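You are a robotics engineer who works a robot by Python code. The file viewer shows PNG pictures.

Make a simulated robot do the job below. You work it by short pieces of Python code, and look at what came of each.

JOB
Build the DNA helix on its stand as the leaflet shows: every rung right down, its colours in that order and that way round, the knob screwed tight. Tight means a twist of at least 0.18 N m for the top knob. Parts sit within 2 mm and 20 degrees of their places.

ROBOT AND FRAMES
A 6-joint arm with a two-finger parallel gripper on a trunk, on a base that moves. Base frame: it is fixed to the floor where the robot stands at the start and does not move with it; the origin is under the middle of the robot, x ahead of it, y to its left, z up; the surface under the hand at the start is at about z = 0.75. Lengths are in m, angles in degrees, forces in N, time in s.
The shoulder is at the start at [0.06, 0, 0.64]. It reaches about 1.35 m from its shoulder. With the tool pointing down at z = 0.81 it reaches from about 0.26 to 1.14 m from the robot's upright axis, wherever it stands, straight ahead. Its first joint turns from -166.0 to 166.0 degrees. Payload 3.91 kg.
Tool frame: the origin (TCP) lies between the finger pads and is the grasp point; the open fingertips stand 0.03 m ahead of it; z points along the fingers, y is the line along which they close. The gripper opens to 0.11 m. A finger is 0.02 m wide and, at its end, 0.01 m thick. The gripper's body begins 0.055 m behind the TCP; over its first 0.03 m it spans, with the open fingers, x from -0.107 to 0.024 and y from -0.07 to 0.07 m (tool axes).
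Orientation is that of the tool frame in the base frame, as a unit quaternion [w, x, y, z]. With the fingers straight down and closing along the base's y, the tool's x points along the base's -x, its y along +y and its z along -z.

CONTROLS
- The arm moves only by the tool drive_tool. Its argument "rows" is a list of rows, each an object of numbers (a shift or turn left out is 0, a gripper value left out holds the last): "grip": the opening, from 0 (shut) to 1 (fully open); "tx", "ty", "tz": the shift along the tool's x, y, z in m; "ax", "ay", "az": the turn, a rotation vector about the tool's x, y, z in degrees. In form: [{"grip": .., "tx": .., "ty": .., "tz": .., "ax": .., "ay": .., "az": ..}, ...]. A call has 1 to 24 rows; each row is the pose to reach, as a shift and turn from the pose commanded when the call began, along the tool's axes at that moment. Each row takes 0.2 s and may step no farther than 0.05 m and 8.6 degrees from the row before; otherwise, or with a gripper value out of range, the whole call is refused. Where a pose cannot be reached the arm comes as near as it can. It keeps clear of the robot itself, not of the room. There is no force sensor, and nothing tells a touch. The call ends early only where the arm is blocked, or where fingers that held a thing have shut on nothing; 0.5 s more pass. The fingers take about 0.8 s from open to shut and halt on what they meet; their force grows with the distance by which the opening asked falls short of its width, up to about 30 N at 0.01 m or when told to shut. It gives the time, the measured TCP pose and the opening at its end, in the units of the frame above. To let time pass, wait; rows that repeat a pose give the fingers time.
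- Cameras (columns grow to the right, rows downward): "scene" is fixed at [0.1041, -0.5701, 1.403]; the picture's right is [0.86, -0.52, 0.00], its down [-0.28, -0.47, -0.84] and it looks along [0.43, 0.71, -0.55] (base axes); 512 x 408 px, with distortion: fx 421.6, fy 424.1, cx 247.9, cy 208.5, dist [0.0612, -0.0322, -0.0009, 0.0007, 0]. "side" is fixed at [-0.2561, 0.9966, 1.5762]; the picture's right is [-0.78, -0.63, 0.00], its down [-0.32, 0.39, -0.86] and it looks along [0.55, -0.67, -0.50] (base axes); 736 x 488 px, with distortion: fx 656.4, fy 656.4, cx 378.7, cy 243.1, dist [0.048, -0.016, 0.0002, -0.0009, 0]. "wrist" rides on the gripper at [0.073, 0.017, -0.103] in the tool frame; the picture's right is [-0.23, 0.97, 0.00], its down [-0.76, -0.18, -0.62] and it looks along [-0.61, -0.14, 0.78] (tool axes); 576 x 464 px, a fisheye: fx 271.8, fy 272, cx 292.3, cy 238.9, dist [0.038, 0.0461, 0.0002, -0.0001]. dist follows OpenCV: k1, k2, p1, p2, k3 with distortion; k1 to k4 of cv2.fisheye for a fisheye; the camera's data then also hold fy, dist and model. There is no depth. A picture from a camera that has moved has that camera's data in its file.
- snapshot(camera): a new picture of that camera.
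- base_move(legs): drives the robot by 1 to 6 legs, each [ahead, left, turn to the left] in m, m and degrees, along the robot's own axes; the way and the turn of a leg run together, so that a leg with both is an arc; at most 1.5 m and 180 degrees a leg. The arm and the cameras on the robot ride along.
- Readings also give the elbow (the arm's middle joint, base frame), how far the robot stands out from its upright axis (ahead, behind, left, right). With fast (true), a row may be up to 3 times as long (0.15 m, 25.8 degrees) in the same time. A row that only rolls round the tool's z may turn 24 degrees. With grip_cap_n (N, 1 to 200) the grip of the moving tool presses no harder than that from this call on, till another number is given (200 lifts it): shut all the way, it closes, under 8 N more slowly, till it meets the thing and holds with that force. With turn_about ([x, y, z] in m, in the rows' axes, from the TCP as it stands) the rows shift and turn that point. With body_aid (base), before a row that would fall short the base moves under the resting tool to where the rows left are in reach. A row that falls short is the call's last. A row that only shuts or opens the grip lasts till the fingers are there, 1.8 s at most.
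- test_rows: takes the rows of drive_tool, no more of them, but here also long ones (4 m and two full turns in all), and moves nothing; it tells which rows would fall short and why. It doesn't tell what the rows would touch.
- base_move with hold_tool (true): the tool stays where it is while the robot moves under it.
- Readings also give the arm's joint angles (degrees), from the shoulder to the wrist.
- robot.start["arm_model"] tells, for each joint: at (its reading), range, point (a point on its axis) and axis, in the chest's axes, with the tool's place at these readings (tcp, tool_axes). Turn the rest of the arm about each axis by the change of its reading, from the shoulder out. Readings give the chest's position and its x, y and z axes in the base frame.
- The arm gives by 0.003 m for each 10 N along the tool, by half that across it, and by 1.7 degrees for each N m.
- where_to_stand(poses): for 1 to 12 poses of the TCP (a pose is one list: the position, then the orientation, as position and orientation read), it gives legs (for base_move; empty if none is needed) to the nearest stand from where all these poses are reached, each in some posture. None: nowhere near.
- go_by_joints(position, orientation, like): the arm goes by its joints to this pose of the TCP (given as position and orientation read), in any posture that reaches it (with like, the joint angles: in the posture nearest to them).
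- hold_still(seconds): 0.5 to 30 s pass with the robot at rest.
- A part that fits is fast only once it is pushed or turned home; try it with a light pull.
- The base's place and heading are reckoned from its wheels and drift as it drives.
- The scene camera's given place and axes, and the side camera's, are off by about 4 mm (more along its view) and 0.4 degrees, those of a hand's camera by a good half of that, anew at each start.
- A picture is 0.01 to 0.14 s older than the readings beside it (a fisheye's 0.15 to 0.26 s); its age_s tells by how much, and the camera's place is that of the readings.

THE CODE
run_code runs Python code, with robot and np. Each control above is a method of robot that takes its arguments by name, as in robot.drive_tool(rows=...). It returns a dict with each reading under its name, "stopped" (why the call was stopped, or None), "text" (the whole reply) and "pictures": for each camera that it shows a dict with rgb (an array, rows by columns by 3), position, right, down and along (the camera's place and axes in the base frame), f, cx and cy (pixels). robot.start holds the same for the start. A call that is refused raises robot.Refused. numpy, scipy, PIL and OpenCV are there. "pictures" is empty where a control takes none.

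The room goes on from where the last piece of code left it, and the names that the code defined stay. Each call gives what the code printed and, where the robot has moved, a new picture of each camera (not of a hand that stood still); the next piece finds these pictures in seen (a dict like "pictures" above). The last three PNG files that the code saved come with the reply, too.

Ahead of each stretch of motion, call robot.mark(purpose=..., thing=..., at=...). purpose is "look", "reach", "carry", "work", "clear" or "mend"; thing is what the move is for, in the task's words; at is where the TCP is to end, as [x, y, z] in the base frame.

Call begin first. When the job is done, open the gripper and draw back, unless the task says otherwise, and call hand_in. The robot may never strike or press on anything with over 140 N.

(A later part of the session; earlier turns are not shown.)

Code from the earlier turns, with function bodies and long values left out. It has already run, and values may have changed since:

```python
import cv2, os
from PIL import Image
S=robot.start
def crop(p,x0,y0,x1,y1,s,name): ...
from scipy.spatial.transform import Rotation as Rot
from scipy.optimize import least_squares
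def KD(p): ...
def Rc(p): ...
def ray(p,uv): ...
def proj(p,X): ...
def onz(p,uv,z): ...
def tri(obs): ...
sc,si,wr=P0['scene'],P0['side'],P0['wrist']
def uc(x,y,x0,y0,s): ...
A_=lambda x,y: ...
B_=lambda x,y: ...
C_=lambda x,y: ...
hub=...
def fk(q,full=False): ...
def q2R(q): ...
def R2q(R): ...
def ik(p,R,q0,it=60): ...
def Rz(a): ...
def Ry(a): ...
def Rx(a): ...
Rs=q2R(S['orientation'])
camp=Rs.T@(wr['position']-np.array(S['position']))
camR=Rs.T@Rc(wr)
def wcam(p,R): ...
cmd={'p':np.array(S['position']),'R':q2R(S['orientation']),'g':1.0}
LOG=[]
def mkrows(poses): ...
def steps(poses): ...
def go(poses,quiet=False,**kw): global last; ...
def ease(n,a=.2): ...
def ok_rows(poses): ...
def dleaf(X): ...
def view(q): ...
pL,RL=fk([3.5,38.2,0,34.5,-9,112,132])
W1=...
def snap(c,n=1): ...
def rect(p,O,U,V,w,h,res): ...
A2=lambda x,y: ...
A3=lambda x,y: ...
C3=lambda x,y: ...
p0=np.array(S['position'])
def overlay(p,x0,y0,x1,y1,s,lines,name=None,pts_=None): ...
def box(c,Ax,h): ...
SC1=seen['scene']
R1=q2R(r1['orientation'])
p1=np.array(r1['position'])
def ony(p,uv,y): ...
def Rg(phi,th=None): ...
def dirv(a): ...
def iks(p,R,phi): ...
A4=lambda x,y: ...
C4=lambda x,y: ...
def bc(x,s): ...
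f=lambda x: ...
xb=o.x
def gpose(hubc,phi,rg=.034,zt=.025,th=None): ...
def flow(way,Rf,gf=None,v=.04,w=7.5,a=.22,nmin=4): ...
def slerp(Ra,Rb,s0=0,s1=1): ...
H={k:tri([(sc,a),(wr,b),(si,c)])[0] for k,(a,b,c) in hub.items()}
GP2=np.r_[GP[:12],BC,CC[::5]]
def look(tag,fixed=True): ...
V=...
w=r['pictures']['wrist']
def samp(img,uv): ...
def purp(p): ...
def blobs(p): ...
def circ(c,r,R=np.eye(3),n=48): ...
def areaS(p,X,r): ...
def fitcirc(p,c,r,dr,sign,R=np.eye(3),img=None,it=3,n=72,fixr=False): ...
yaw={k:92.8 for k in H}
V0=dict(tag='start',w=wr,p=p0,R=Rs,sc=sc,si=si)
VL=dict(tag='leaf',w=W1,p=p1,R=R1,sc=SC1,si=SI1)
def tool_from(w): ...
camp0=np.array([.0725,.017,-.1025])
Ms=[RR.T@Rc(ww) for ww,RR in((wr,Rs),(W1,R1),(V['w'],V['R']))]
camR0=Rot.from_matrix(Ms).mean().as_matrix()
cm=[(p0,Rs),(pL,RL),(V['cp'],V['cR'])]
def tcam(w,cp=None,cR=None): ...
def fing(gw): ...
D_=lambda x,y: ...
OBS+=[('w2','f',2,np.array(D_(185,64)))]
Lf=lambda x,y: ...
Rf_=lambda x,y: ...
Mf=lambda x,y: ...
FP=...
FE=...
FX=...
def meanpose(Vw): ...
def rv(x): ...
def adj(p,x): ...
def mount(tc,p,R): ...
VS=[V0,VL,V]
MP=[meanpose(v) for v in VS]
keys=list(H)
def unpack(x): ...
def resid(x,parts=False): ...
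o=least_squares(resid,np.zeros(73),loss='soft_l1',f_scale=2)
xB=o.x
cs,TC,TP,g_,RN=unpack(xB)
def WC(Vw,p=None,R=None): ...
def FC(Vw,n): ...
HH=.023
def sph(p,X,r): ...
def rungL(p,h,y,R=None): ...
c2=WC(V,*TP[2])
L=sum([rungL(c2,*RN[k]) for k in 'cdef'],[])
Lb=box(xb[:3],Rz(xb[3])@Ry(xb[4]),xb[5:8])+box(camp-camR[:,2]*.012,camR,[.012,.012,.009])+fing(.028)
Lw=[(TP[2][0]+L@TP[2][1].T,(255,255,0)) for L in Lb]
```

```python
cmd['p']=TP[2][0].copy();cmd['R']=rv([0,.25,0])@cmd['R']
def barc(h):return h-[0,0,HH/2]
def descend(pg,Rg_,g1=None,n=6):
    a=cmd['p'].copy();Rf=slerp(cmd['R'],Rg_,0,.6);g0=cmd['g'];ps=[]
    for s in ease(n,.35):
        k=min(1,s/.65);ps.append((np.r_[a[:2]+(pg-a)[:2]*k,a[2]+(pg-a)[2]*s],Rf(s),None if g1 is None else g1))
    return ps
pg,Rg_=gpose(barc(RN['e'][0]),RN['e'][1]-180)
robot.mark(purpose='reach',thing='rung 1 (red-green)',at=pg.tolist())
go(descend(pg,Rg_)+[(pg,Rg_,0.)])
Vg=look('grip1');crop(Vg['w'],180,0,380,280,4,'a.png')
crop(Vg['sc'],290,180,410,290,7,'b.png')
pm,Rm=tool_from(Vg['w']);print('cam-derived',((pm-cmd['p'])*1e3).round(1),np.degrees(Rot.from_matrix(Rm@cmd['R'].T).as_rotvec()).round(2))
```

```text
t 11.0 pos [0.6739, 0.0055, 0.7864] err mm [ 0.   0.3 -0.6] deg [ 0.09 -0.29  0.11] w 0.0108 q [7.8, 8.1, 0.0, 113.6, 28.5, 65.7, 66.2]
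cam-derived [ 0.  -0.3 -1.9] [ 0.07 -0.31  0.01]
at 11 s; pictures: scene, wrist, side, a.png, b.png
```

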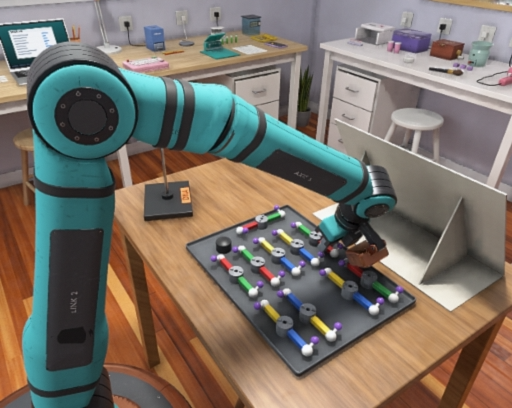

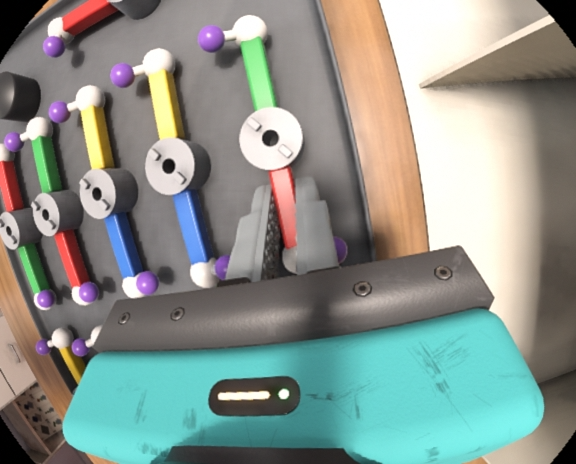

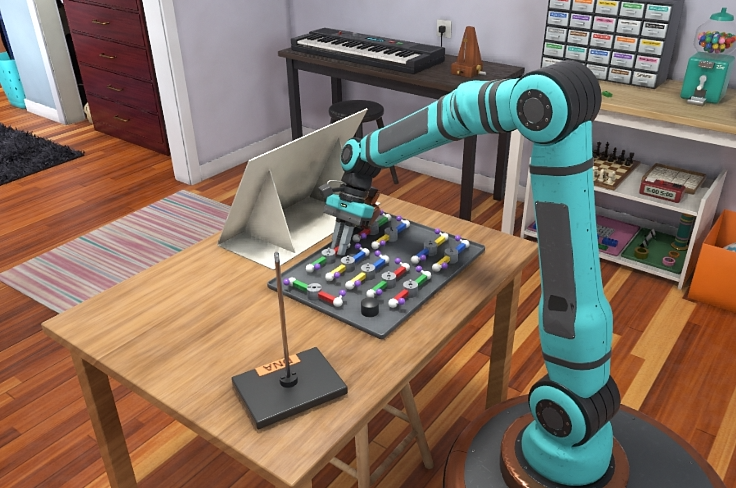

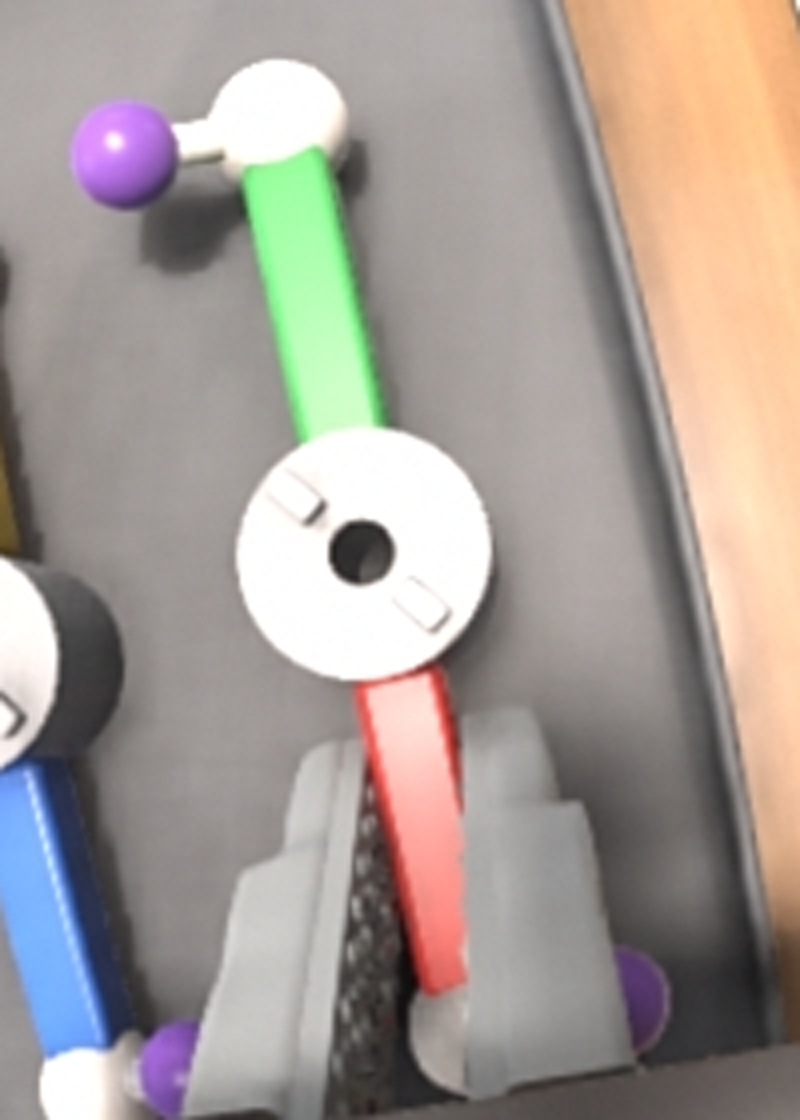

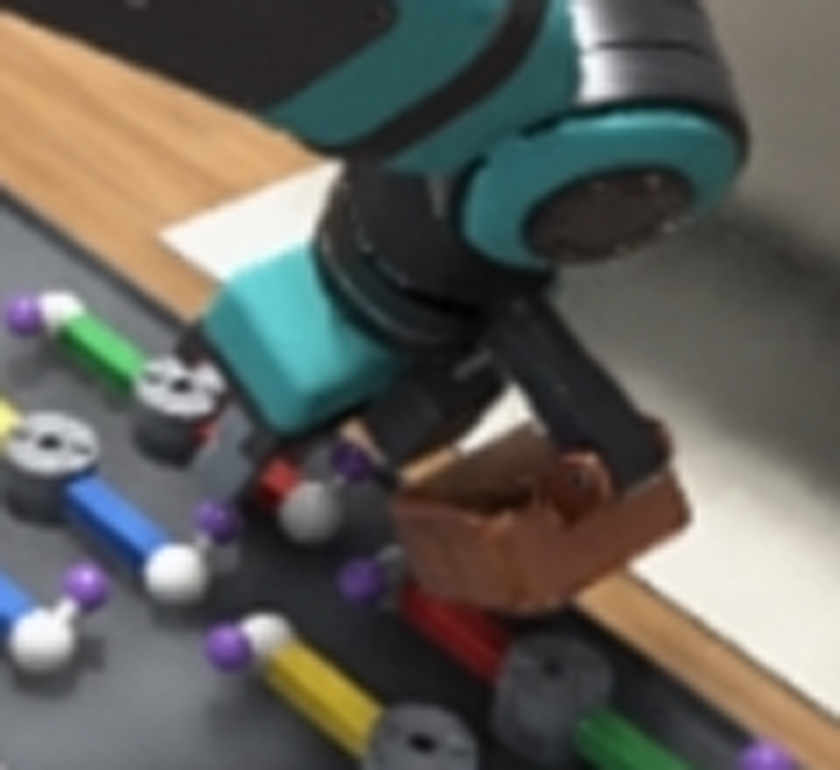

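```python
def TCv(Vw):
    c=dict(TC);c['rgb']=Vw['w']['rgb'];return c
def fitball(p,X,r=.007,dr=.003):
    d=X-p['position'];D=np.linalg.norm(d);d/=D;u=np.cross(d,[.3,.5,.1]);u/=np.linalg.norm(u)
    c,r2,e=fitcirc(p,X,r,dr,-1,np.c_[u,np.cross(d,u),d],img=np.clip(purp(p),0,None))
    return c,r2,e
def inhand(Vw,th,rg=.034,zt=.025,show=True):
    p,R=gpose([0,0,0],0,rg,zt,th);h=R.T@(np.array([0,0,HH/2])-p);Rr=R.T;c=TCv(Vw)
    c2,r2,e2=fitcirc(c,h,.004,.0035,1,Rr);c1,r1,e1=fitcirc(c,c2,.016,.002,-1,Rr)
    b,rb,eb=fitball(c,c1-Rr@dirv(18)*.0661)
    d=b-c['position'];b=c['position']+d*((h-c['position'])@Rr[:,2])/(d@Rr[:,2]);v=R@(c1-b)
    if show:print('hub off mm',(R@(c1-h)*1e3).round(2),'r',round(r1*1e3,2),'hole',(R@(c2-h)*1e3).round(2),round(r2*1e3,2),'ball dist',round(np.linalg.norm(v)*1e3,2),'yaw',round(np.degrees(np.arctan2(v[1],v[0]))-18,2),'rb',round(rb*1e3,2))
    return dict(h=(c1+c2)/2,r=r1,b=b,d=np.linalg.norm(v),yaw=np.degrees(np.arctan2(v[1],v[0]))-18,Rr=Rr)
IH=inhand(Vg,26)
def trayobs(Vw,ks):
    c=WC(Vw);B=blobs(c);O=[]
    for k in ks:
        h,y=RN[k]
        for s in(0,1):
            X=h+dirv(y+18+180*s)*.0661;u=proj(c,X);d=np.linalg.norm(B[:,:2]-u,axis=1);i=d.argmin();ar=B[i,2]/areaS(c,X,.007)
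            if d[i]<7 and .95<ar<1.4 and B[i,1]>14 and 12<B[i,0]<563:O.append((k,s,X,B[i,:2]))
        u=proj(c,h)
        if 8<u[0]<567 and 8<u[1]<250:
            c2,r2,e=fitcirc(c,h,.004,.0035,1)
            if abs(r2-.004)<.0004 and e<.00015:O.append((k,2,h,proj(c,c2)))
    return O
def pnp(Vw,ks):
    O=trayobs(Vw,ks);p,R=meanpose(Vw);X=np.array([o[2] for o in O]);U=np.array([o[3] for o in O]);Vw['obs']=O
    f=lambda x:np.r_[((proj(mount(TC,p+x[:3]/1e3,rv(x[3:])@R),X)-U)/.2).ravel(),x/[1.5,1.5,1.5,.15,.15,.15]]
    o=least_squares(f,np.zeros(6),loss='soft_l1',f_scale=2);print('pnp n',len(O),'vs readings',o.x.round(2),'rms px',(np.sqrt(np.mean(o.fun[:-6]**2))*.2).round(2))
    return p+o.x[:3]/1e3,rv(o.x[3:])@R
pp,RR=pnp(Vg,'abcdfghij');print((pp-cmd['p'])*1e3,np.degrees(Rot.from_matrix(RR@cmd['R'].T).as_rotvec()))
scA=FC({'sc':snap('scene',8)},'sc');siA=FC({'si':snap('side',8)},'si');sc0=FC(V0,'sc')
sc0['rgb']=((V0['sc']['rgb'].astype(float)+SC1['rgb'])/2).astype(np.uint8)
B2=lambda x,y:uc(x,y,250,240,7)
print('top',tri([(sc0,A2(291,107)),(siA,B2(185,88))]),'thread end',tri([(sc0,A2(298,168)),(siA,B2(192,148))]),'bot',tri([(sc0,A2(378,828)),(siA,B2(269,962))]))
Q=np.array([tri([(sc0,A2(*a)),(siA,C_(*b))])[0] for a,b in [((203,760),(192,930)),((548,732),(90,750)),((580,978),(424,628)),((195,1010),(549,788))]]);print(Q,Q.mean(0))
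v=Q[0]+Q[1]-Q[2]-Q[3];v2=Q[1]+Q[2]-Q[0]-Q[3];print(np.degrees(np.arctan2(v[1],v[0])),np.degrees(np.arctan2(v2[1],v2[0]))+90)
rod=Q.mean(0)[:2]
def strip(p,xy,z0,z1,w=.02,res=.0002):
    d=np.r_[xy-p['position'][:2],0];d/=np.linalg.norm(d);u=np.array([d[1],-d[0],0])
    return rect(p,np.r_[xy,z1]-u*w,u,[0,0,-1],2*w+res*1.01,z1-z0,res),u
ims=[]
for p in(sc0,siA):
    im,u=strip(p,rod,.76,1.05,res=.00025);im=im.copy();im[::4,80]=(255,0,0)
    for z in np.arange(.77,1.05,.01):im[int(round((1.05-z)/.00025)),:15 if round(z*100)%5 else 40]=(255,0,0)
    ims.append(im)
Image.fromarray(np.hstack(ims)).save('a.png')
```

```text
hub off mm [ 0.14 -0.63 -0.  ] r 16.44 hole [ 0.11 -0.63 -0.  ] 4.3 ball dist 67.67 yaw -0.24 rb 7.09
pnp n 11 vs readings [ 0.66  0.51 -1.51 -0.14  0.02  0.03] rms px 0.33
[ 0.6663  0.48   -2.7786] [-0.0561 -0.2836  0.0922]
top (array([0.4326, 0.4125, 1.0361]), [array([-0.1,  0.2]), array([-0.2, -0.3])]) thread end (array([0.4327, 0.4113, 1.0183]), [array([ 0.1, -0.2]), array([0.2, 0.3])]) bot (array([0.432 , 0.413 , 0.7778]), [array([-0.1,  0.2]), array([-0.2, -0.3])])
[[0.4023 0.5115 0.7648]
 [0.5207 0.4664 0.7646]
 [0.4621 0.311  0.7647]
 [0.3434 0.3563 0.7655]] [0.4321 0.4113 0.7649]
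69.26684005619495 69.1277374694352
at 11 s; pictures: a.png
```

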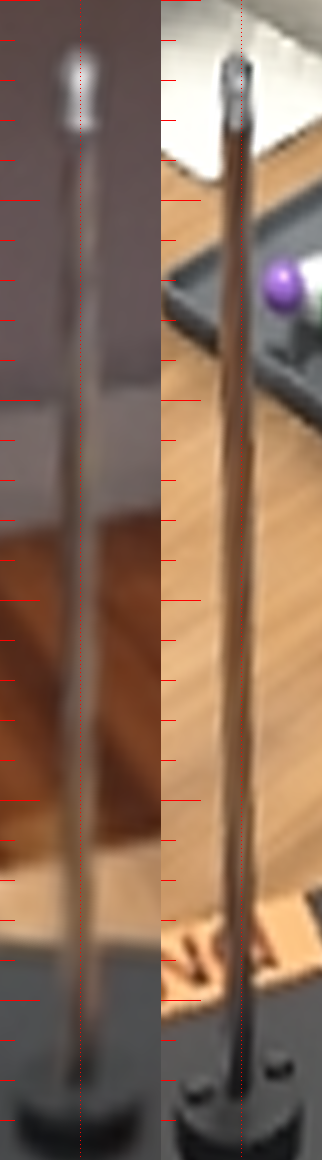

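```python
V0['obs']=[(k,s,None,u) for nm,k,s,u in OBS if nm=='w0'];V['obs']=[(k,s,None,u) for nm,k,s,u in OBS if nm=='w2'];VL['obs']=[]
FO={n:[(k,s,None,u) for nm,k,s,u in OBS if nm==n] for n in('sc','si')}
Vg['held']=proj(TC,IH['h'])
def BA(VS,fsd=.3,rel=()):
    MP=[meanpose(v) for v in VS];nv=len(VS);o0=18+7+30+4
    def un(x):
        cs={'sc':adj(sc,x[0:6]),'si':adj(si,x[6:12])};tc=adj(tcam(wr),x[12:18]);g_=x[18:25];k_=x[55:59]
        tc['f']=wr['f']*(1+k_[0]/100);tc['fy']=wr['fy']*(1+k_[0]/100);tc['cx']=wr['cx']+k_[1];tc['cy']=wr['cy']+k_[2];tc['dist']=wr['dist']+[k_[3]/100,0,0,0]
        Rn={k:(np.r_[H[k][:2]+x[25+3*i:27+3*i]/1e3,.78+g_[0]/1e3],yaw[k]+x[27+3*i]) for i,k in enumerate(keys)}
        TP=[(p+x[o0+6*i:o0+3+6*i]/1e3,rv(x[o0+3+6*i:o0+6+6*i])@R) for i,(p,R) in enumerate(MP)]
        return cs,tc,TP,g_,Rn
    def res(x,parts=False):
        cs,tc,TP,g_,Rn=un(x);a=[];b=[];c=[];d_=[]
        def pt(k,s):
            h,y=Rn[k];return h if s==2 else h+dirv(y+18+180*s)*(.066+g_[1]/1e3)+[0,0,g_[2]/1e3]
        for cam,O in [(cs[n],FO[n]) for n in FO]+[(mount(tc,*TP[i]),v['obs']) for i,v in enumerate(VS)]:
            if O:a.append(((proj(cam,np.array([pt(o[0],o[1]) for o in O]))-np.array([o[3] for o in O]))/.2).ravel())
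        hx=.01+g_[3]/1e3;zt=.03+g_[4]/1e3
        for sx,gw,u in FP:b+=list((proj(tc,[sx*hx,gw/2+np.sign(gw)*g_[5+(abs(gw)<.05)]/1e3,zt])-u)/.6)
        for sx,gw,u in FE:
            d=ray(tc,u);n=np.cross(np.array([sx*hx,gw/2+np.sign(gw)*g_[5+(abs(gw)<.05)]/1e3,0])-tc['position'],[0,0,1]);b.append(272*d@n/np.linalg.norm(n)/.6)
        for nm,i,X,u in FX:c+=list((proj(cs[nm],TP[i][0]+TP[i][1]@X)-u)/.6)
        for i,v in enumerate(VS):
            if 'held' in v:d_.append((TP[i][1].T@(onz(mount(tc,*TP[i]),v['held'],.78+g_[0]/1e3)-TP[i][0]))[1]/.0003)
        pr=np.r_[x[:12]/np.tile([4,4,8,.4,.4,.4],2),x[12:18]/[2.5,2.5,4,.25,.25,.25],x[o0:]/np.tile([.7,.7,.7,.1,.1,.1],nv),g_[3:7]/[.4,.4,.4,.4],x[55:59]/(np.array([1,3,3,1])*fsd)]
        return (*a,b,c,d_,pr) if parts else np.r_[np.concatenate(a),b,c,d_,pr]
    o=least_squares(res,np.zeros(o0+6*nv),loss='soft_l1',f_scale=2);x=o.x
    print('cost',round(o.cost,1),x[:18].reshape(-1,6).round(2),'\ng',x[18:25].round(2),'k',x[55:59].round(2),'\n',x[o0:].reshape(-1,6).round(2));print([float(np.sqrt(np.mean(np.square(v))).round(2)) for v in res(x,True)])
    return un(x)
_=BA([V0,VL,V,Vg],.01);out=BA([V0,VL,V,Vg],.4)
```

```text
cost 83.3 [[-2.86  0.53  1.73 -0.37  0.11 -0.19]
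 [-1.18  3.99  2.29 -0.01 -0.04  0.25]
 [ 2.42  0.12 -4.92 -0.18  0.14 -0.01]] 
g [-2.96 -0.01  0.38 -0.16 -0.35  1.02  0.62] k [-0. -0. -0. -0.] 
 [[ 0.42 -0.09 -0.07 -0.   -0.    0.01]
 [-0.06  0.04 -0.42 -0.01 -0.01  0.  ]
 [-0.68 -0.37  2.15  0.05  0.03  0.03]
 [ 0.34  0.32 -0.64 -0.07 -0.    0.02]]
[0.61, 1.14, 0.53, 0.55, 1.11, 1.03, 0.54, 0.53, 0.77]
cost 82.0 [[-3.43  0.75  1.65 -0.36  0.15 -0.21]
 [-0.74  3.88  1.53 -0.01 -0.06  0.26]
 [ 2.3  -0.17 -4.53 -0.15  0.05 -0.  ]] 
g [-3.12 -0.    0.37 -0.16 -0.27  0.92  0.59] k [ 0.01 -0.69 -0.46 -0.14] 
 [[ 0.29 -0.25 -0.15 -0.    0.01  0.01]
 [-0.02  0.06 -0.38 -0.   -0.01 -0.  ]
 [-0.58 -0.25  2.27  0.04  0.03  0.03]
 [ 0.37  0.35 -0.6  -0.08 -0.02  0.01]]
[0.61, 1.14, 0.51, 0.56, 1.12, 1.01, 0.55, 0.5, 0.76]
at 11 s; pictures: none, as the robot has not moved
```

```python
B1=blobs(V['w']);B2_=blobs(w);print(V['w']['age_s'],w['age_s'])
for b in B1:
    i=np.linalg.norm(B2_[:,:2]-b[:2],axis=1).argmin()
    if b[2]>60:print(b.round(1),(B2_[i]-b).round(2))
w3=robot.snapshot(camera='wrist')['pictures']['wrist'];B1=blobs(Vg['w']);B2_=blobs(w3);print(Vg['w']['age_s'],w3['age_s'],w3['position']-Vg['w']['position'])
for b in B1:
    i=np.linalg.norm(B2_[:,:2]-b[:2],axis=1).argmin()
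    if b[2]>60:print(b.round(1),(B2_[i]-b).round(2))
```

```text
0.197 0.197
[116.4  63.7 230.5] [-0.01  0.02  0.67]
[248.5  68.6 318.6] [0.  0.  0.4]
[178.3  90.7 273.2] [0.   0.   0.53]
[121.5 115.6 227.5] [ 0.02 -0.    0.58]
[ 76.6 137.8 192.5] [ 0.01 -0.01  0.6 ]
[ 41.9 156.9 143.3] [0.01 0.01 0.09]
[193.3 249.5 274.7] [ 0.02 -0.02  0.29]
[139.7 259.9 222.8] [ 0.02  0.   -0.79]
[ 97.4 268.6 162.7] [ 0.   -0.01 -0.37]
[ 88.6 312.2 127.2] [-0.01 -0.01  0.89]
0.206 0.206 [0. 0. 0.]
[210.1  37.6 578.6] [-0.06 -0.07 -4.52]
[ 52.4  45.9 360.5] [-0.12 -0.11 -6.47]
[120.8  74.2 455. ] [-0.04 -0.04 -4.69]
[ 57.2 111.1 349.8] [-0.05 -0.04 -5.29]
[ 12. 141. 275.] [-0.1  -0.06 -6.29]
[339.7 246.5 139. ] [ -0.04  -0.01 -15.07]
[221.5 266.  283.5] [-0.   -0.02 -5.88]
[146.7 282.5 427.4] [-0.17  0.04 -0.23]
[ 87.8 291.7 317.7] [-0.22  0.08 -1.87]
[ 44.7 298.8 221.9] [-0.18  0.09  0.34]
[ 41.8 346.9 161.4] [-0.06  0.02 -4.62]
[ 79.2 347.  232.9] [-0.07  0.02 -5.28]
at 11 s; pictures: none, as the robot has not moved
```

```python
cs,TC,TP,g_,RN=_
ZT=RN['e'][0][2];pT,RT=TP[3]
hT=RT.T@(onz(mount(TC,pT,RT),Vg['held'],ZT)-pT);upT=RT.T@[0,0,1];print(hT,upT,np.degrees(np.arctan2(upT[0],-upT[2])))
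def inhand(Vw,th,h=None,show=True):
    p,R=gpose([0,0,0],0,th=th);h0=R.T@(np.array([0,0,HH/2])-p);Rr=R.T;c=TCv(Vw);h=h0 if h is None else h
    for _ in range(2):
        c2,r2,e2=fitcirc(c,h,.0042,.0035,1,Rr);c1,r1,e1=fitcirc(c,c2 if e2<.0001 else h,.016,.003,-1,Rr)
        b,rb,eb=fitball(c,c1-Rr@dirv(18)*.066)
        d=b-c['position'];b=c['position']+d*((h-c['position'])@Rr[:,2]+.0002)/(d@Rr[:,2]);v=R@(c1-b)
        h=c['position']+(c1-c['position'])*.066/np.linalg.norm(v[:2])
    yw=np.degrees(np.arctan2(v[1],v[0]))-18
    if show:print('hub off mm',(R@(h-h0)*1e3).round(2),'r',round(r1*1e3,2),'hole',(R@(c2-c1)*1e3).round(2),round(r2*1e3,2),'yaw',round(yw,2),'px',proj(c,c1).round(2),proj(c,b).round(2))
    return dict(h=h,yaw=yw,th=th)
IH=inhand(Vg,26);print(IH['h'])
sc0=dict(cs['sc'],rgb=sc0['rgb']);siA=dict(cs['si'],rgb=siA['rgb'])
top=tri([(sc0,A2(291,107)),(siA,B2(185,88))])[0];bot=tri([(sc0,A2(378,828)),(siA,B2(269,962))])[0]
Q=np.array([tri([(sc0,A2(*a)),(siA,C_(*b))])[0] for a,b in [((203,760),(192,930)),((548,732),(90,750)),((580,978),(424,628)),((195,1010),(549,788))]]);print(top,bot,Q.mean(0))
rod=(top+bot+Q.mean(0))[:2]/3;ZTIP=top[2];Y0=69.2
def hpose(htop,phi,IH):
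    R=Rg(phi-IH['yaw'],IH['th']);return np.array(htop)-R@IH['h'],R
cmd['p']=(cmd['p']+pT)/2;cmd['R']=rv([0,-.2,.05])@cmd['R']
phi=Y0-180
pe,Re=hpose(np.r_[rod,ZTIP+.009+HH]-dirv(135)*.036,phi,IH)
a=cmd['p']
path=flow([a+[-.002,.003,.08],a*.68+pe*.32+[0,0,.125],pe-dirv(128)*.09+[0,0,.008],pe],slerp(cmd['R'],Re,.12,.9),v=.045)
t=ok_rows(path);print(len(path),t);print(np.array([p[0]+p[1]@IH['h'] for p in path]).round(3));print(min(dleaf(p[0]+GP2@p[1].T).min() for p in path))
if t.startswith('every'):
    robot.mark(purpose='carry',thing='rung 1 (red-green)',at=hpose(np.r_[rod,bot[2]+HH],phi,IH)[0].tolist())
    go(path);Va=look('near1');IH2=inhand(Va,26);crop(Va['w'],130,0,410,280,4,'a.png')
```

```text
[ 0.0365 -0.0002  0.0268] [ 0.4384  0.0053 -0.8988] 26.001488668633094
hub off mm [ 0.52 -0.11  3.19] r 16.08 hole [-0.03 -0.01  0.  ] 4.2 yaw -0.26 px [269.89 137.7 ] [210.43  37.92]
[ 0.0365 -0.0001  0.0265]
[0.4329 0.4118 1.0367] [0.4323 0.4122 0.7789] [0.4325 0.4105 0.766 ]
17 every row is in reach
[[0.672 0.05  0.784]
 [0.672 0.05  0.801]
 [0.671 0.051 0.83 ]
 [0.67  0.055 0.87 ]
 [0.66  0.071 0.908]
 [0.645 0.095 0.94 ]
 [0.628 0.123 0.967]
 [0.61  0.152 0.992]
 [0.592 0.182 1.015]
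 [0.574 0.213 1.037]
 [0.555 0.246 1.056]
 [0.535 0.28  1.071]
 [0.513 0.315 1.077]
 [0.49  0.346 1.076]
 [0.472 0.369 1.073]
 [0.462 0.382 1.07 ]
 [0.458 0.386 1.069]]
0.0932893696878845
t 15.6 pos [0.4415, 0.3465, 1.077] err mm [-1.   2.1  0.5] deg [-0.42 -0.   -0.13] w 0.0108 q [-36.8, -15.3, 0.0, 106.1, 14.5, 67.7, 144.5]
hub off mm [ 0.38 -0.17  2.58] r 16.1 hole [-0.03  0.02  0.  ] 4.3 yaw -0.55 px [269.95 137.61] [211.23  37.88]
at 16 s; pictures: scene, wrist, side, a.png
```

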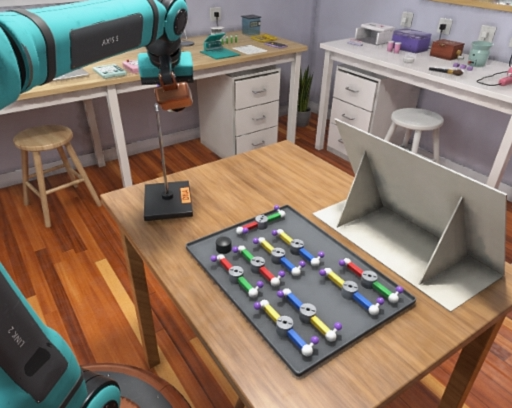

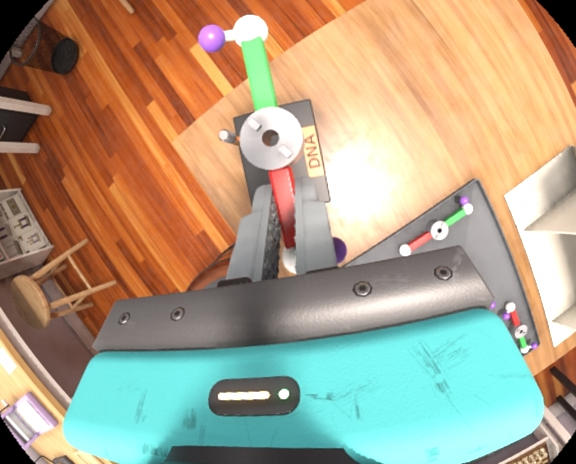

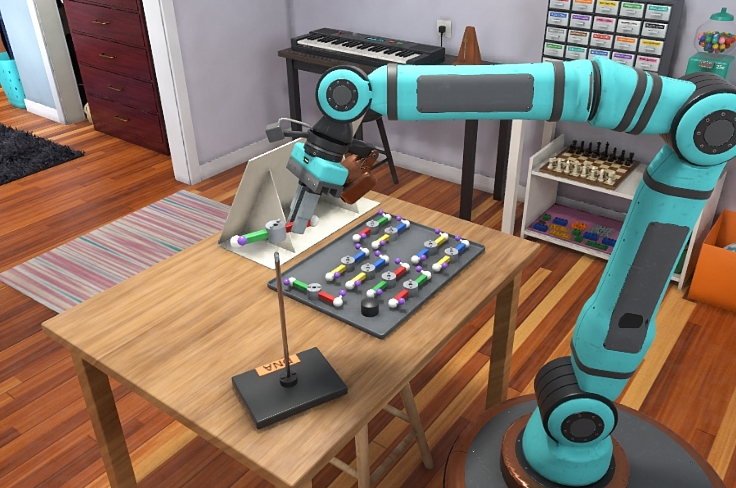

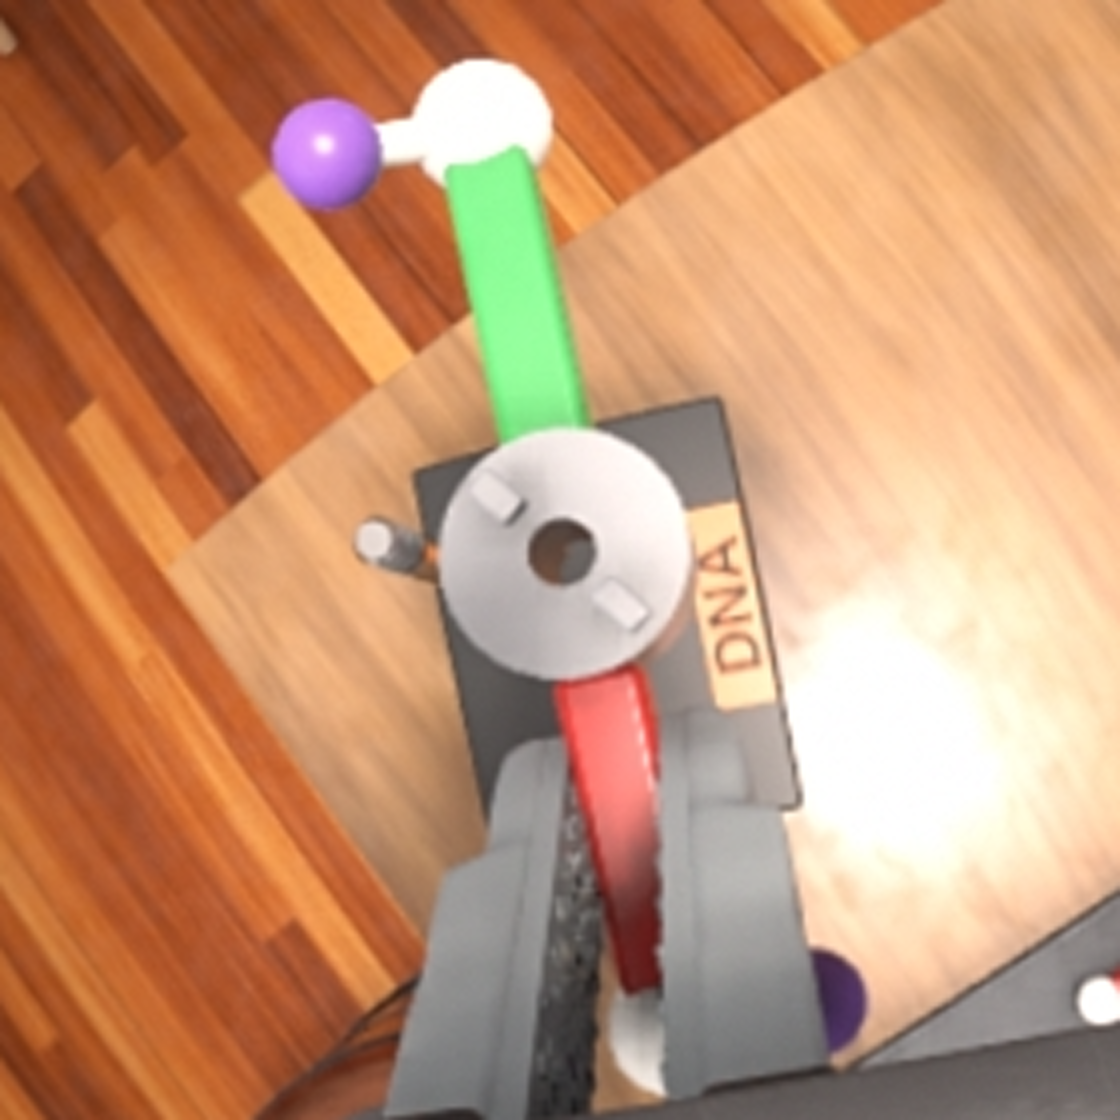

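```python
Va['w']=snap('wrist',4);Va['si']=snap('side',6)
c=WC(Va);pm,Rm=meanpose(Va);print((pm-cmd['p'])*1e3,np.degrees(Rot.from_matrix(Rm@cmd['R'].T).as_rotvec()))
X=onz(c,D_(375,538),ZTIP);ct,rt,e=fitcirc(c,X,.003,.0012,-1);print(X,ct,rt,e,rod)
L=[circ(ct,rt),circ(ct-[0,0,.001],.004),circ(ct-[0,0,.018],.004),(np.array([ct,ct-[0,0,.1]]),(0,255,0))]
Image.fromarray(np.vstack([overlay(c,210,115,300,160,14,[]),overlay(c,210,115,300,160,14,L)])).save('a.png')
print('plate',onz(c,[D_(415,470),D_(720,398),D_(802,806)],.766),Q)
s=FC(Va,'si');hw_=pm+Rm@IH2['h']
L=rungL(s,hw_,Y0)+[circ(ct,rt),circ(ct-[0,0,.001],.004),circ(ct-[0,0,.018],.004)]
Image.fromarray(np.vstack([overlay(s,220,205,330,275,9,[]),overlay(s,220,205,330,275,9,L)])).save('b.png')
pp,RR=pnp(Va,'fij');print(onz(WC(Va,pp,RR),proj(c,ct),ZTIP))
```

```text
[-0.3777  0.5036  0.3881] [-0.4106  0.0499 -0.1219]
[0.4318 0.4125 1.0367] [0.4315 0.4124 1.0367] 0.002923235140489873 2.820999414699689e-05 [0.4326 0.4115]
plate [[0.4028 0.5138 0.766 ]
 [0.5214 0.4676 0.766 ]
 [0.4614 0.3109 0.766 ]] [[0.4028 0.5106 0.7659]
 [0.521  0.4655 0.7656]
 [0.4623 0.3104 0.7658]
 [0.3439 0.3557 0.7666]]
pnp n 2 vs readings [ 0.45 -0.46 -0.76  0.11  0.03 -0.  ] rms px 0.05
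[0.432  0.4118 1.0367]
at 16 s; pictures: a.png, b.png
```

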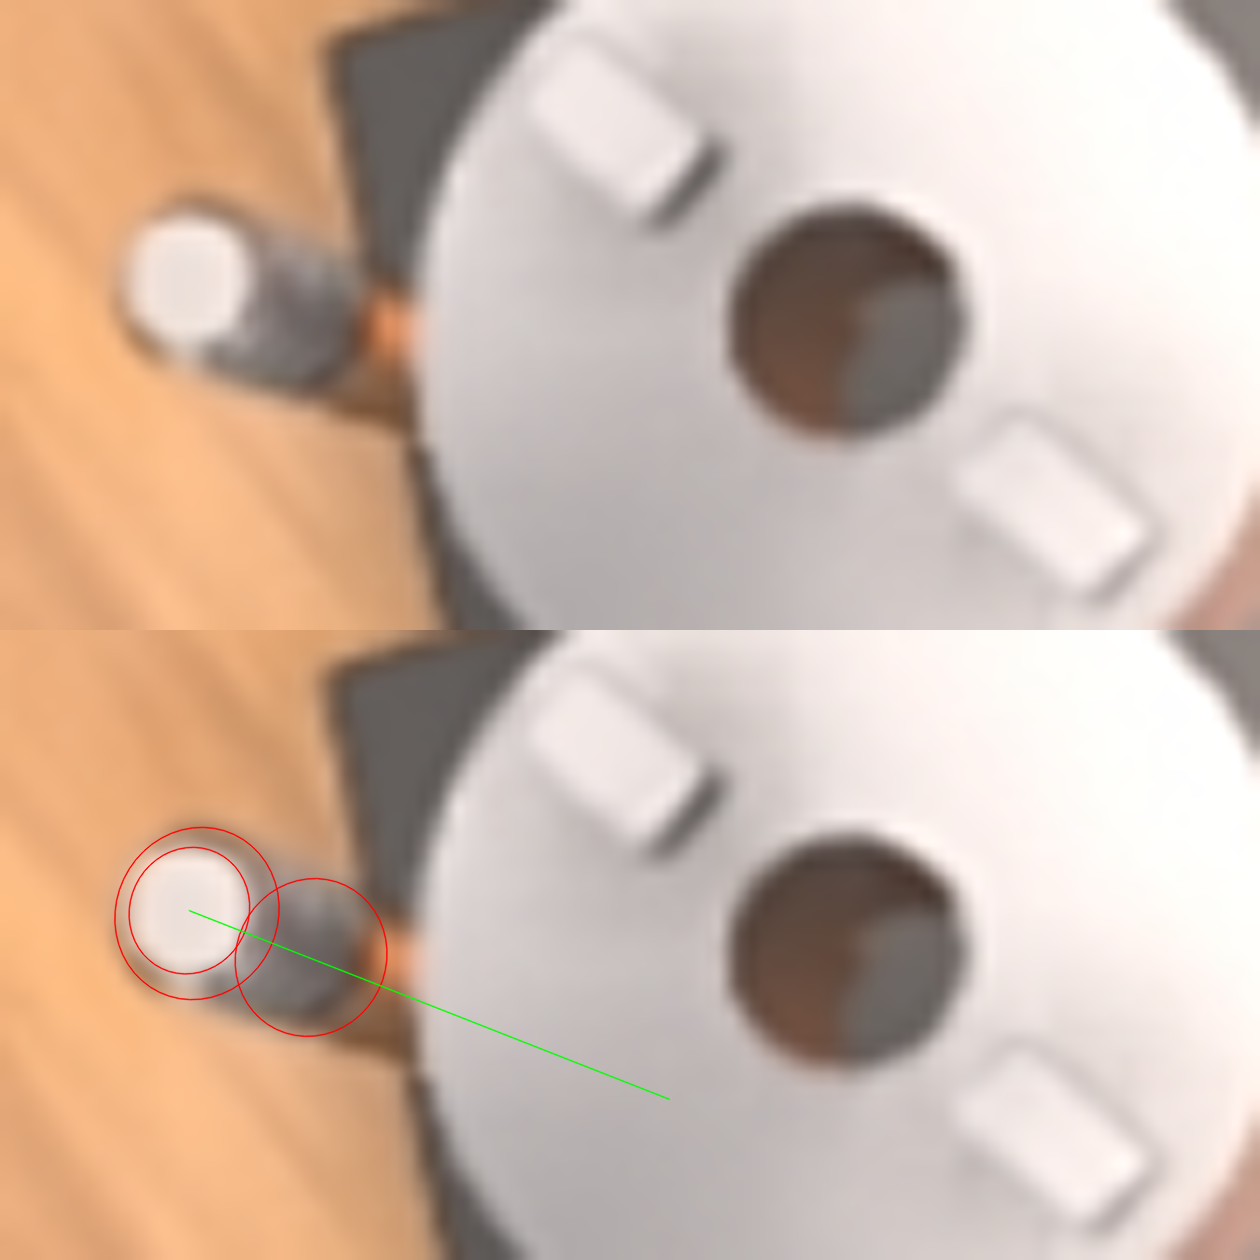

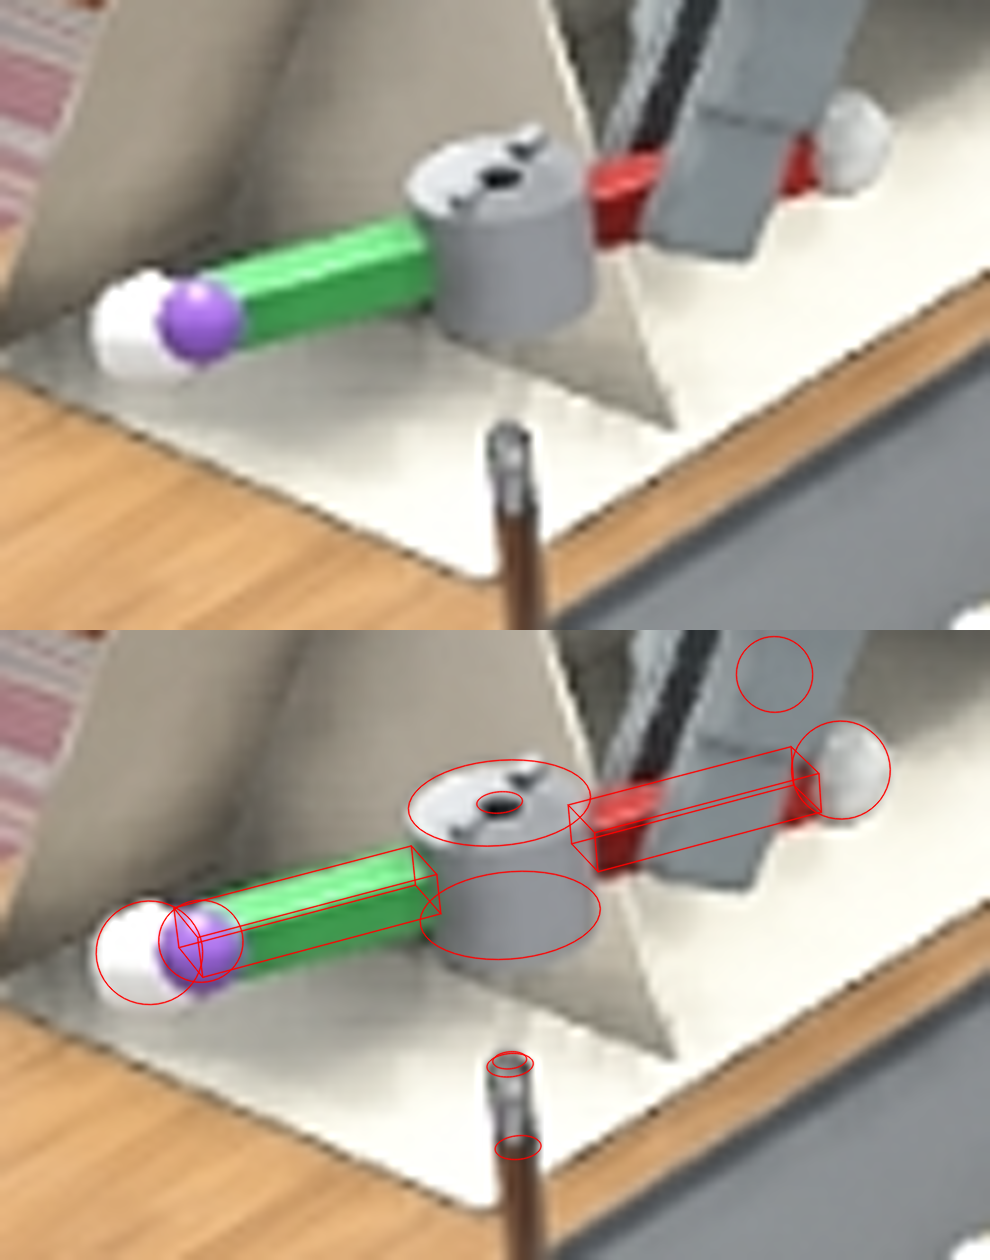

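```python
HH=.024
cmd['p'],cmd['R']=pm.copy(),Rm.copy()
IH['h']=(IH['h']+IH2['h'])/2;IH['yaw']=-.3
tip1=ct.copy();ZTIP=1.0365
pe,Re=hpose(np.r_[ct[:2],ZTIP+.003+HH],phi,IH)
go(flow([pe],slerp(cmd['R'],Re),v=.014,a=.35))
Vb=look('over1');Vb['w']=snap('wrist',4);Vb['si']=snap('side',6)
pm,Rm=meanpose(Vb);print((pm-cmd['p'])*1e3,np.degrees(Rot.from_matrix(Rm@cmd['R'].T).as_rotvec()))
c=WC(Vb,cmd['p'],cmd['R']);hw_=cmd['p']+cmd['R']@IH['h']
L=[circ(ct,.003),circ(ct-[0,0,.001],.004),(circ(hw_,.0043),(0,255,0)),(circ(hw_-[0,0,.019],.0043),(0,255,0))]
Image.fromarray(np.hstack([overlay(c,255,122,290,157,18,[]),overlay(c,255,122,290,157,18,L)])).save('a.png')
s=FC(Vb,'si');L=rungL(s,hw_,Y0)+[circ(ct-[0,0,.018],.004),circ(ct-[0,0,.03],.004)]
Image.fromarray(np.vstack([overlay(s,220,210,330,280,9,[]),overlay(s,220,210,330,280,9,L)])).save('b.png')
# motion of the camera between the two views, from the table's grain
def tablemotion(Va,Vb,pa,Ra,pb,Rb):
    ca,cb=WC(Va,pa,Ra),WC(Vb,pb,Rb);O=[.30,.58,.75];a,b=[cv2.cvtColor(rect(c,O,[1,0,0],[0,-1,0],.6,.34,.001),cv2.COLOR_RGB2GRAY).astype(np.float32) for c in(ca,cb)]
    for x,y in[(30,20),(290,40),(400,40),(500,60),(400,200),(300,250),(480,250)]:
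        A,B=[(i-cv2.GaussianBlur(i,(0,0),5))[y:y+70,x:x+70] for i in(a,b)]
        try:cc,M=cv2.findTransformECC(A,B,np.eye(2,3,dtype=np.float32),cv2.MOTION_TRANSLATION);print((x,y),round(cc,2),(M[:,2]*[1,-1]).round(2))
        except Exception as e:pass
tablemotion(Va,Vb,*meanpose(Va),cmd['p'],cmd['R'])
```

```text
t 16.8 pos [0.4168, 0.3704, 1.0687] err mm [ 0.8 -0.3 -2.9] deg [-0.1  -0.08 -0.09] w 0.0108 q [-41.5, -15.8, 0.0, 107.3, 12.9, 65.6, 149.2]
[ 1.4145 -0.8207 -2.8652] [-0.0529 -0.1048 -0.106 ]
(400, 40) 0.42 [-21.49  12.1 ]
(400, 200) 0.98 [-3.46  3.65]
(300, 250) 0.94 [-3.02  3.01]
(480, 250) 0.98 [-3.55  4.04]
at 17 s; pictures: scene, wrist, side, a.png, b.png
```

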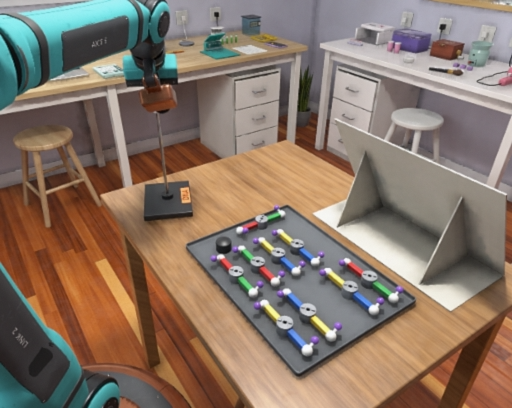

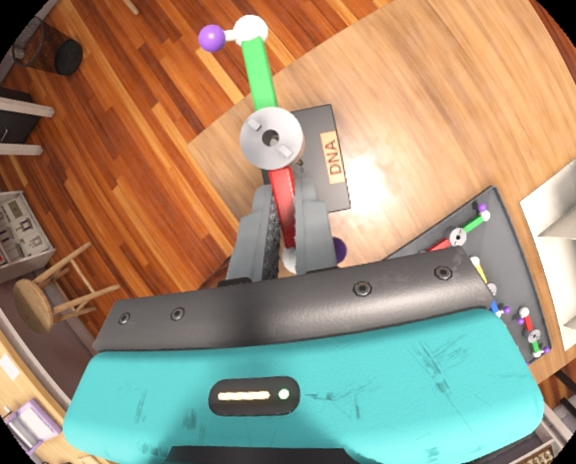

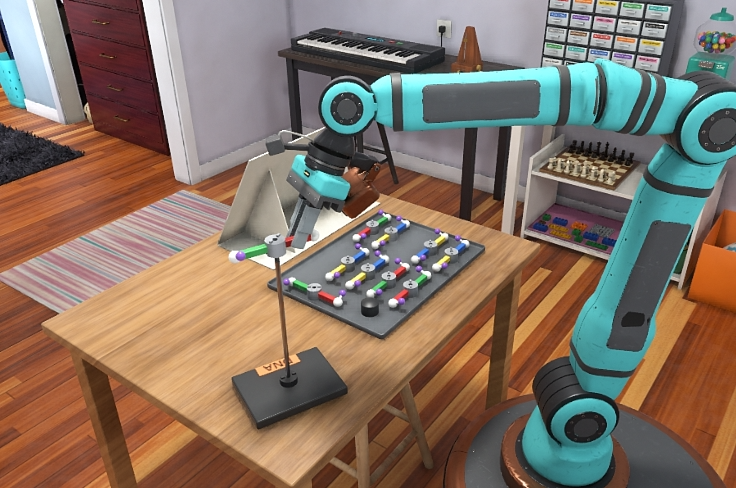

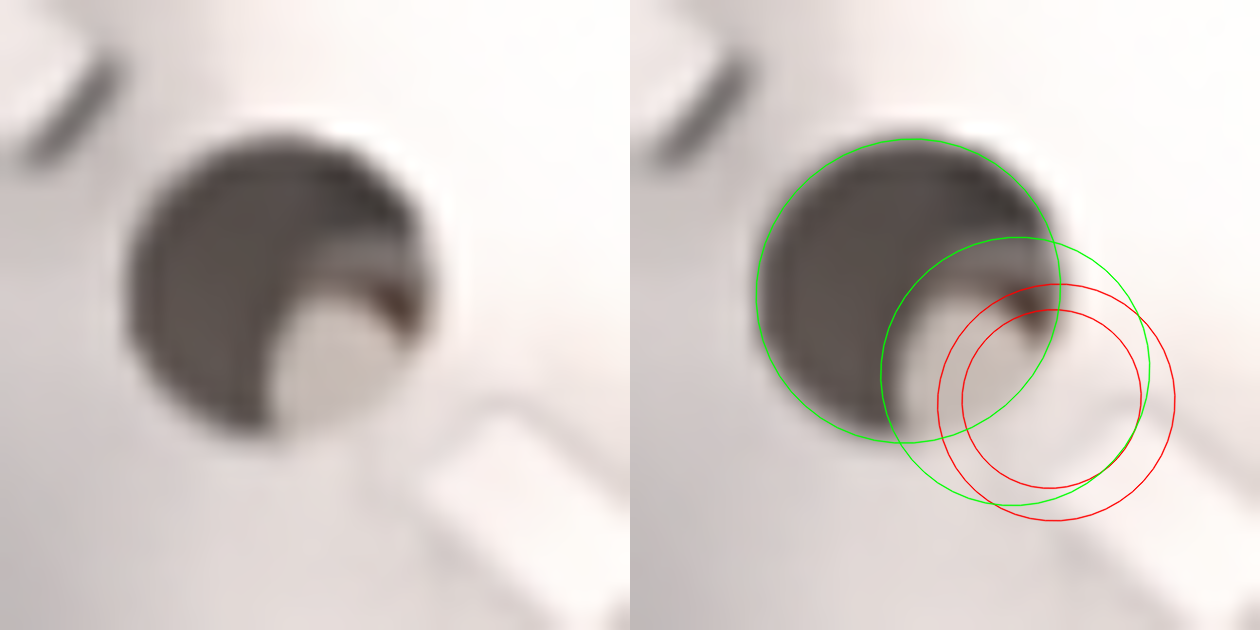

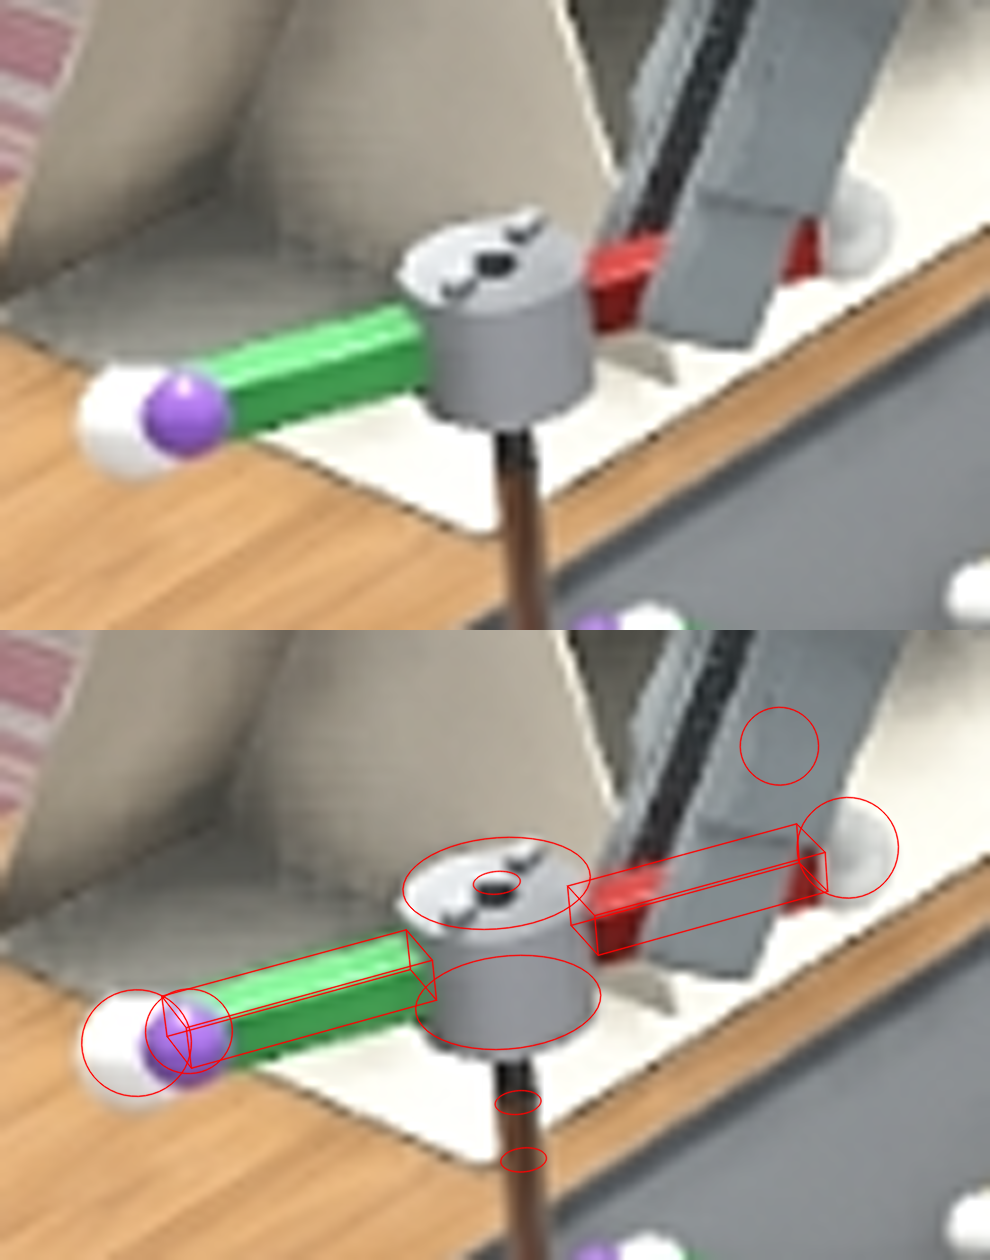

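```python
print(last['text'])
last=robot.hold_still(seconds=.6);print(last['text'])
Vc=look('over1b');pm,Rm=meanpose(Vc);print((pm-cmd['p'])*1e3,np.degrees(Rot.from_matrix(Rm@cmd['R'].T).as_rotvec()))
Image.fromarray(np.hstack([overlay(Vb['w'],255,122,290,157,18,[]),overlay(Vc['w'],255,122,290,157,18,[])])).save('a.png')
tablemotion(Vb,Vc,cmd['p'],cmd['R'],cmd['p'],cmd['R'])
for v in(V,Vg,Va,Vb):
    print(v['tag'],v['q'],ik(v['cp'],v['cR'],v['q'])[0].round(2))
```

```text
time: 16.8
position: [0.4168, 0.3704, 1.0687]
orientation: [-0.127, 0.801, 0.555, 0.185]
gripper_width: 0.0108
joint angles: [-41.5, -15.8, 0.0, 107.3, 12.9, 65.6, 149.2]
elbow: [-0.0257, -0.0795, 1.2237]
joints allow a turn about the tool's z of: [20.0, -320.0]
robot x, y, heading: [0.0013, 0.0002, 0.1]
stands out: [0.468, 0.305, 0.404, 0.305]
chest position: [0.0605, 0.001, 0.6399]
chest axes: [[1.0, -0.0001, -0.0015], [0.0001, 1.0, -0.0006], [0.0015, 0.0006, 1.0]]
time: 17.4
position: [0.4169, 0.3704, 1.0688]
orientation: [-0.127, 0.801, 0.555, 0.185]
gripper_width: 0.0108
joint angles: [-41.5, -15.8, 0.0, 107.3, 12.9, 65.6, 149.1]
elbow: [-0.0257, -0.0795, 1.2237]
robot x, y, heading: [0.0013, 0.0002, 0.1]
stands out: [0.469, 0.305, 0.404, 0.305]
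chest position: [0.0605, 0.001, 0.6399]
chest axes: [[1.0, 0.0, -0.0015], [0.0, 1.0, -0.0005], [0.0015, 0.0005, 1.0]]
[ 1.4943 -0.8021 -2.7634] [-0.0423 -0.0943 -0.0954]
(30, 20) 0.96 [0.78 0.06]
(290, 40) 0.97 [ 2.32 -1.79]
(400, 40) 0.99 [ 2.51 -1.69]
(500, 60) 0.98 [ 2.38 -0.98]
(400, 200) 0.97 [ 2.46 -1.87]
(300, 250) 0.96 [ 2.04 -1.68]
(480, 250) 0.98 [ 2.64 -2.21]
pre1 [8.1, 5.6, 0.0, 110.0, 26.9, 71.8, 69.0] [  8.01   6.14   0.   109.91  27.04  71.28  68.7 ]
grip1 [7.8, 8.1, 0.0, 113.6, 28.5, 65.7, 66.2] [  7.88   8.47   0.   113.25  28.2   65.98  66.47]
near1 [-36.8, -15.3, 0.0, 106.1, 14.5, 67.7, 144.5] [-36.52 -15.29   0.   106.29  14.96  67.45 143.94]
over1 [-41.5, -15.8, 0.0, 107.3, 12.9, 65.6, 149.2] [-41.41 -15.72   0.   107.14  13.07  65.86 148.95]
at 17 s; pictures: scene, wrist, side, a.png
```

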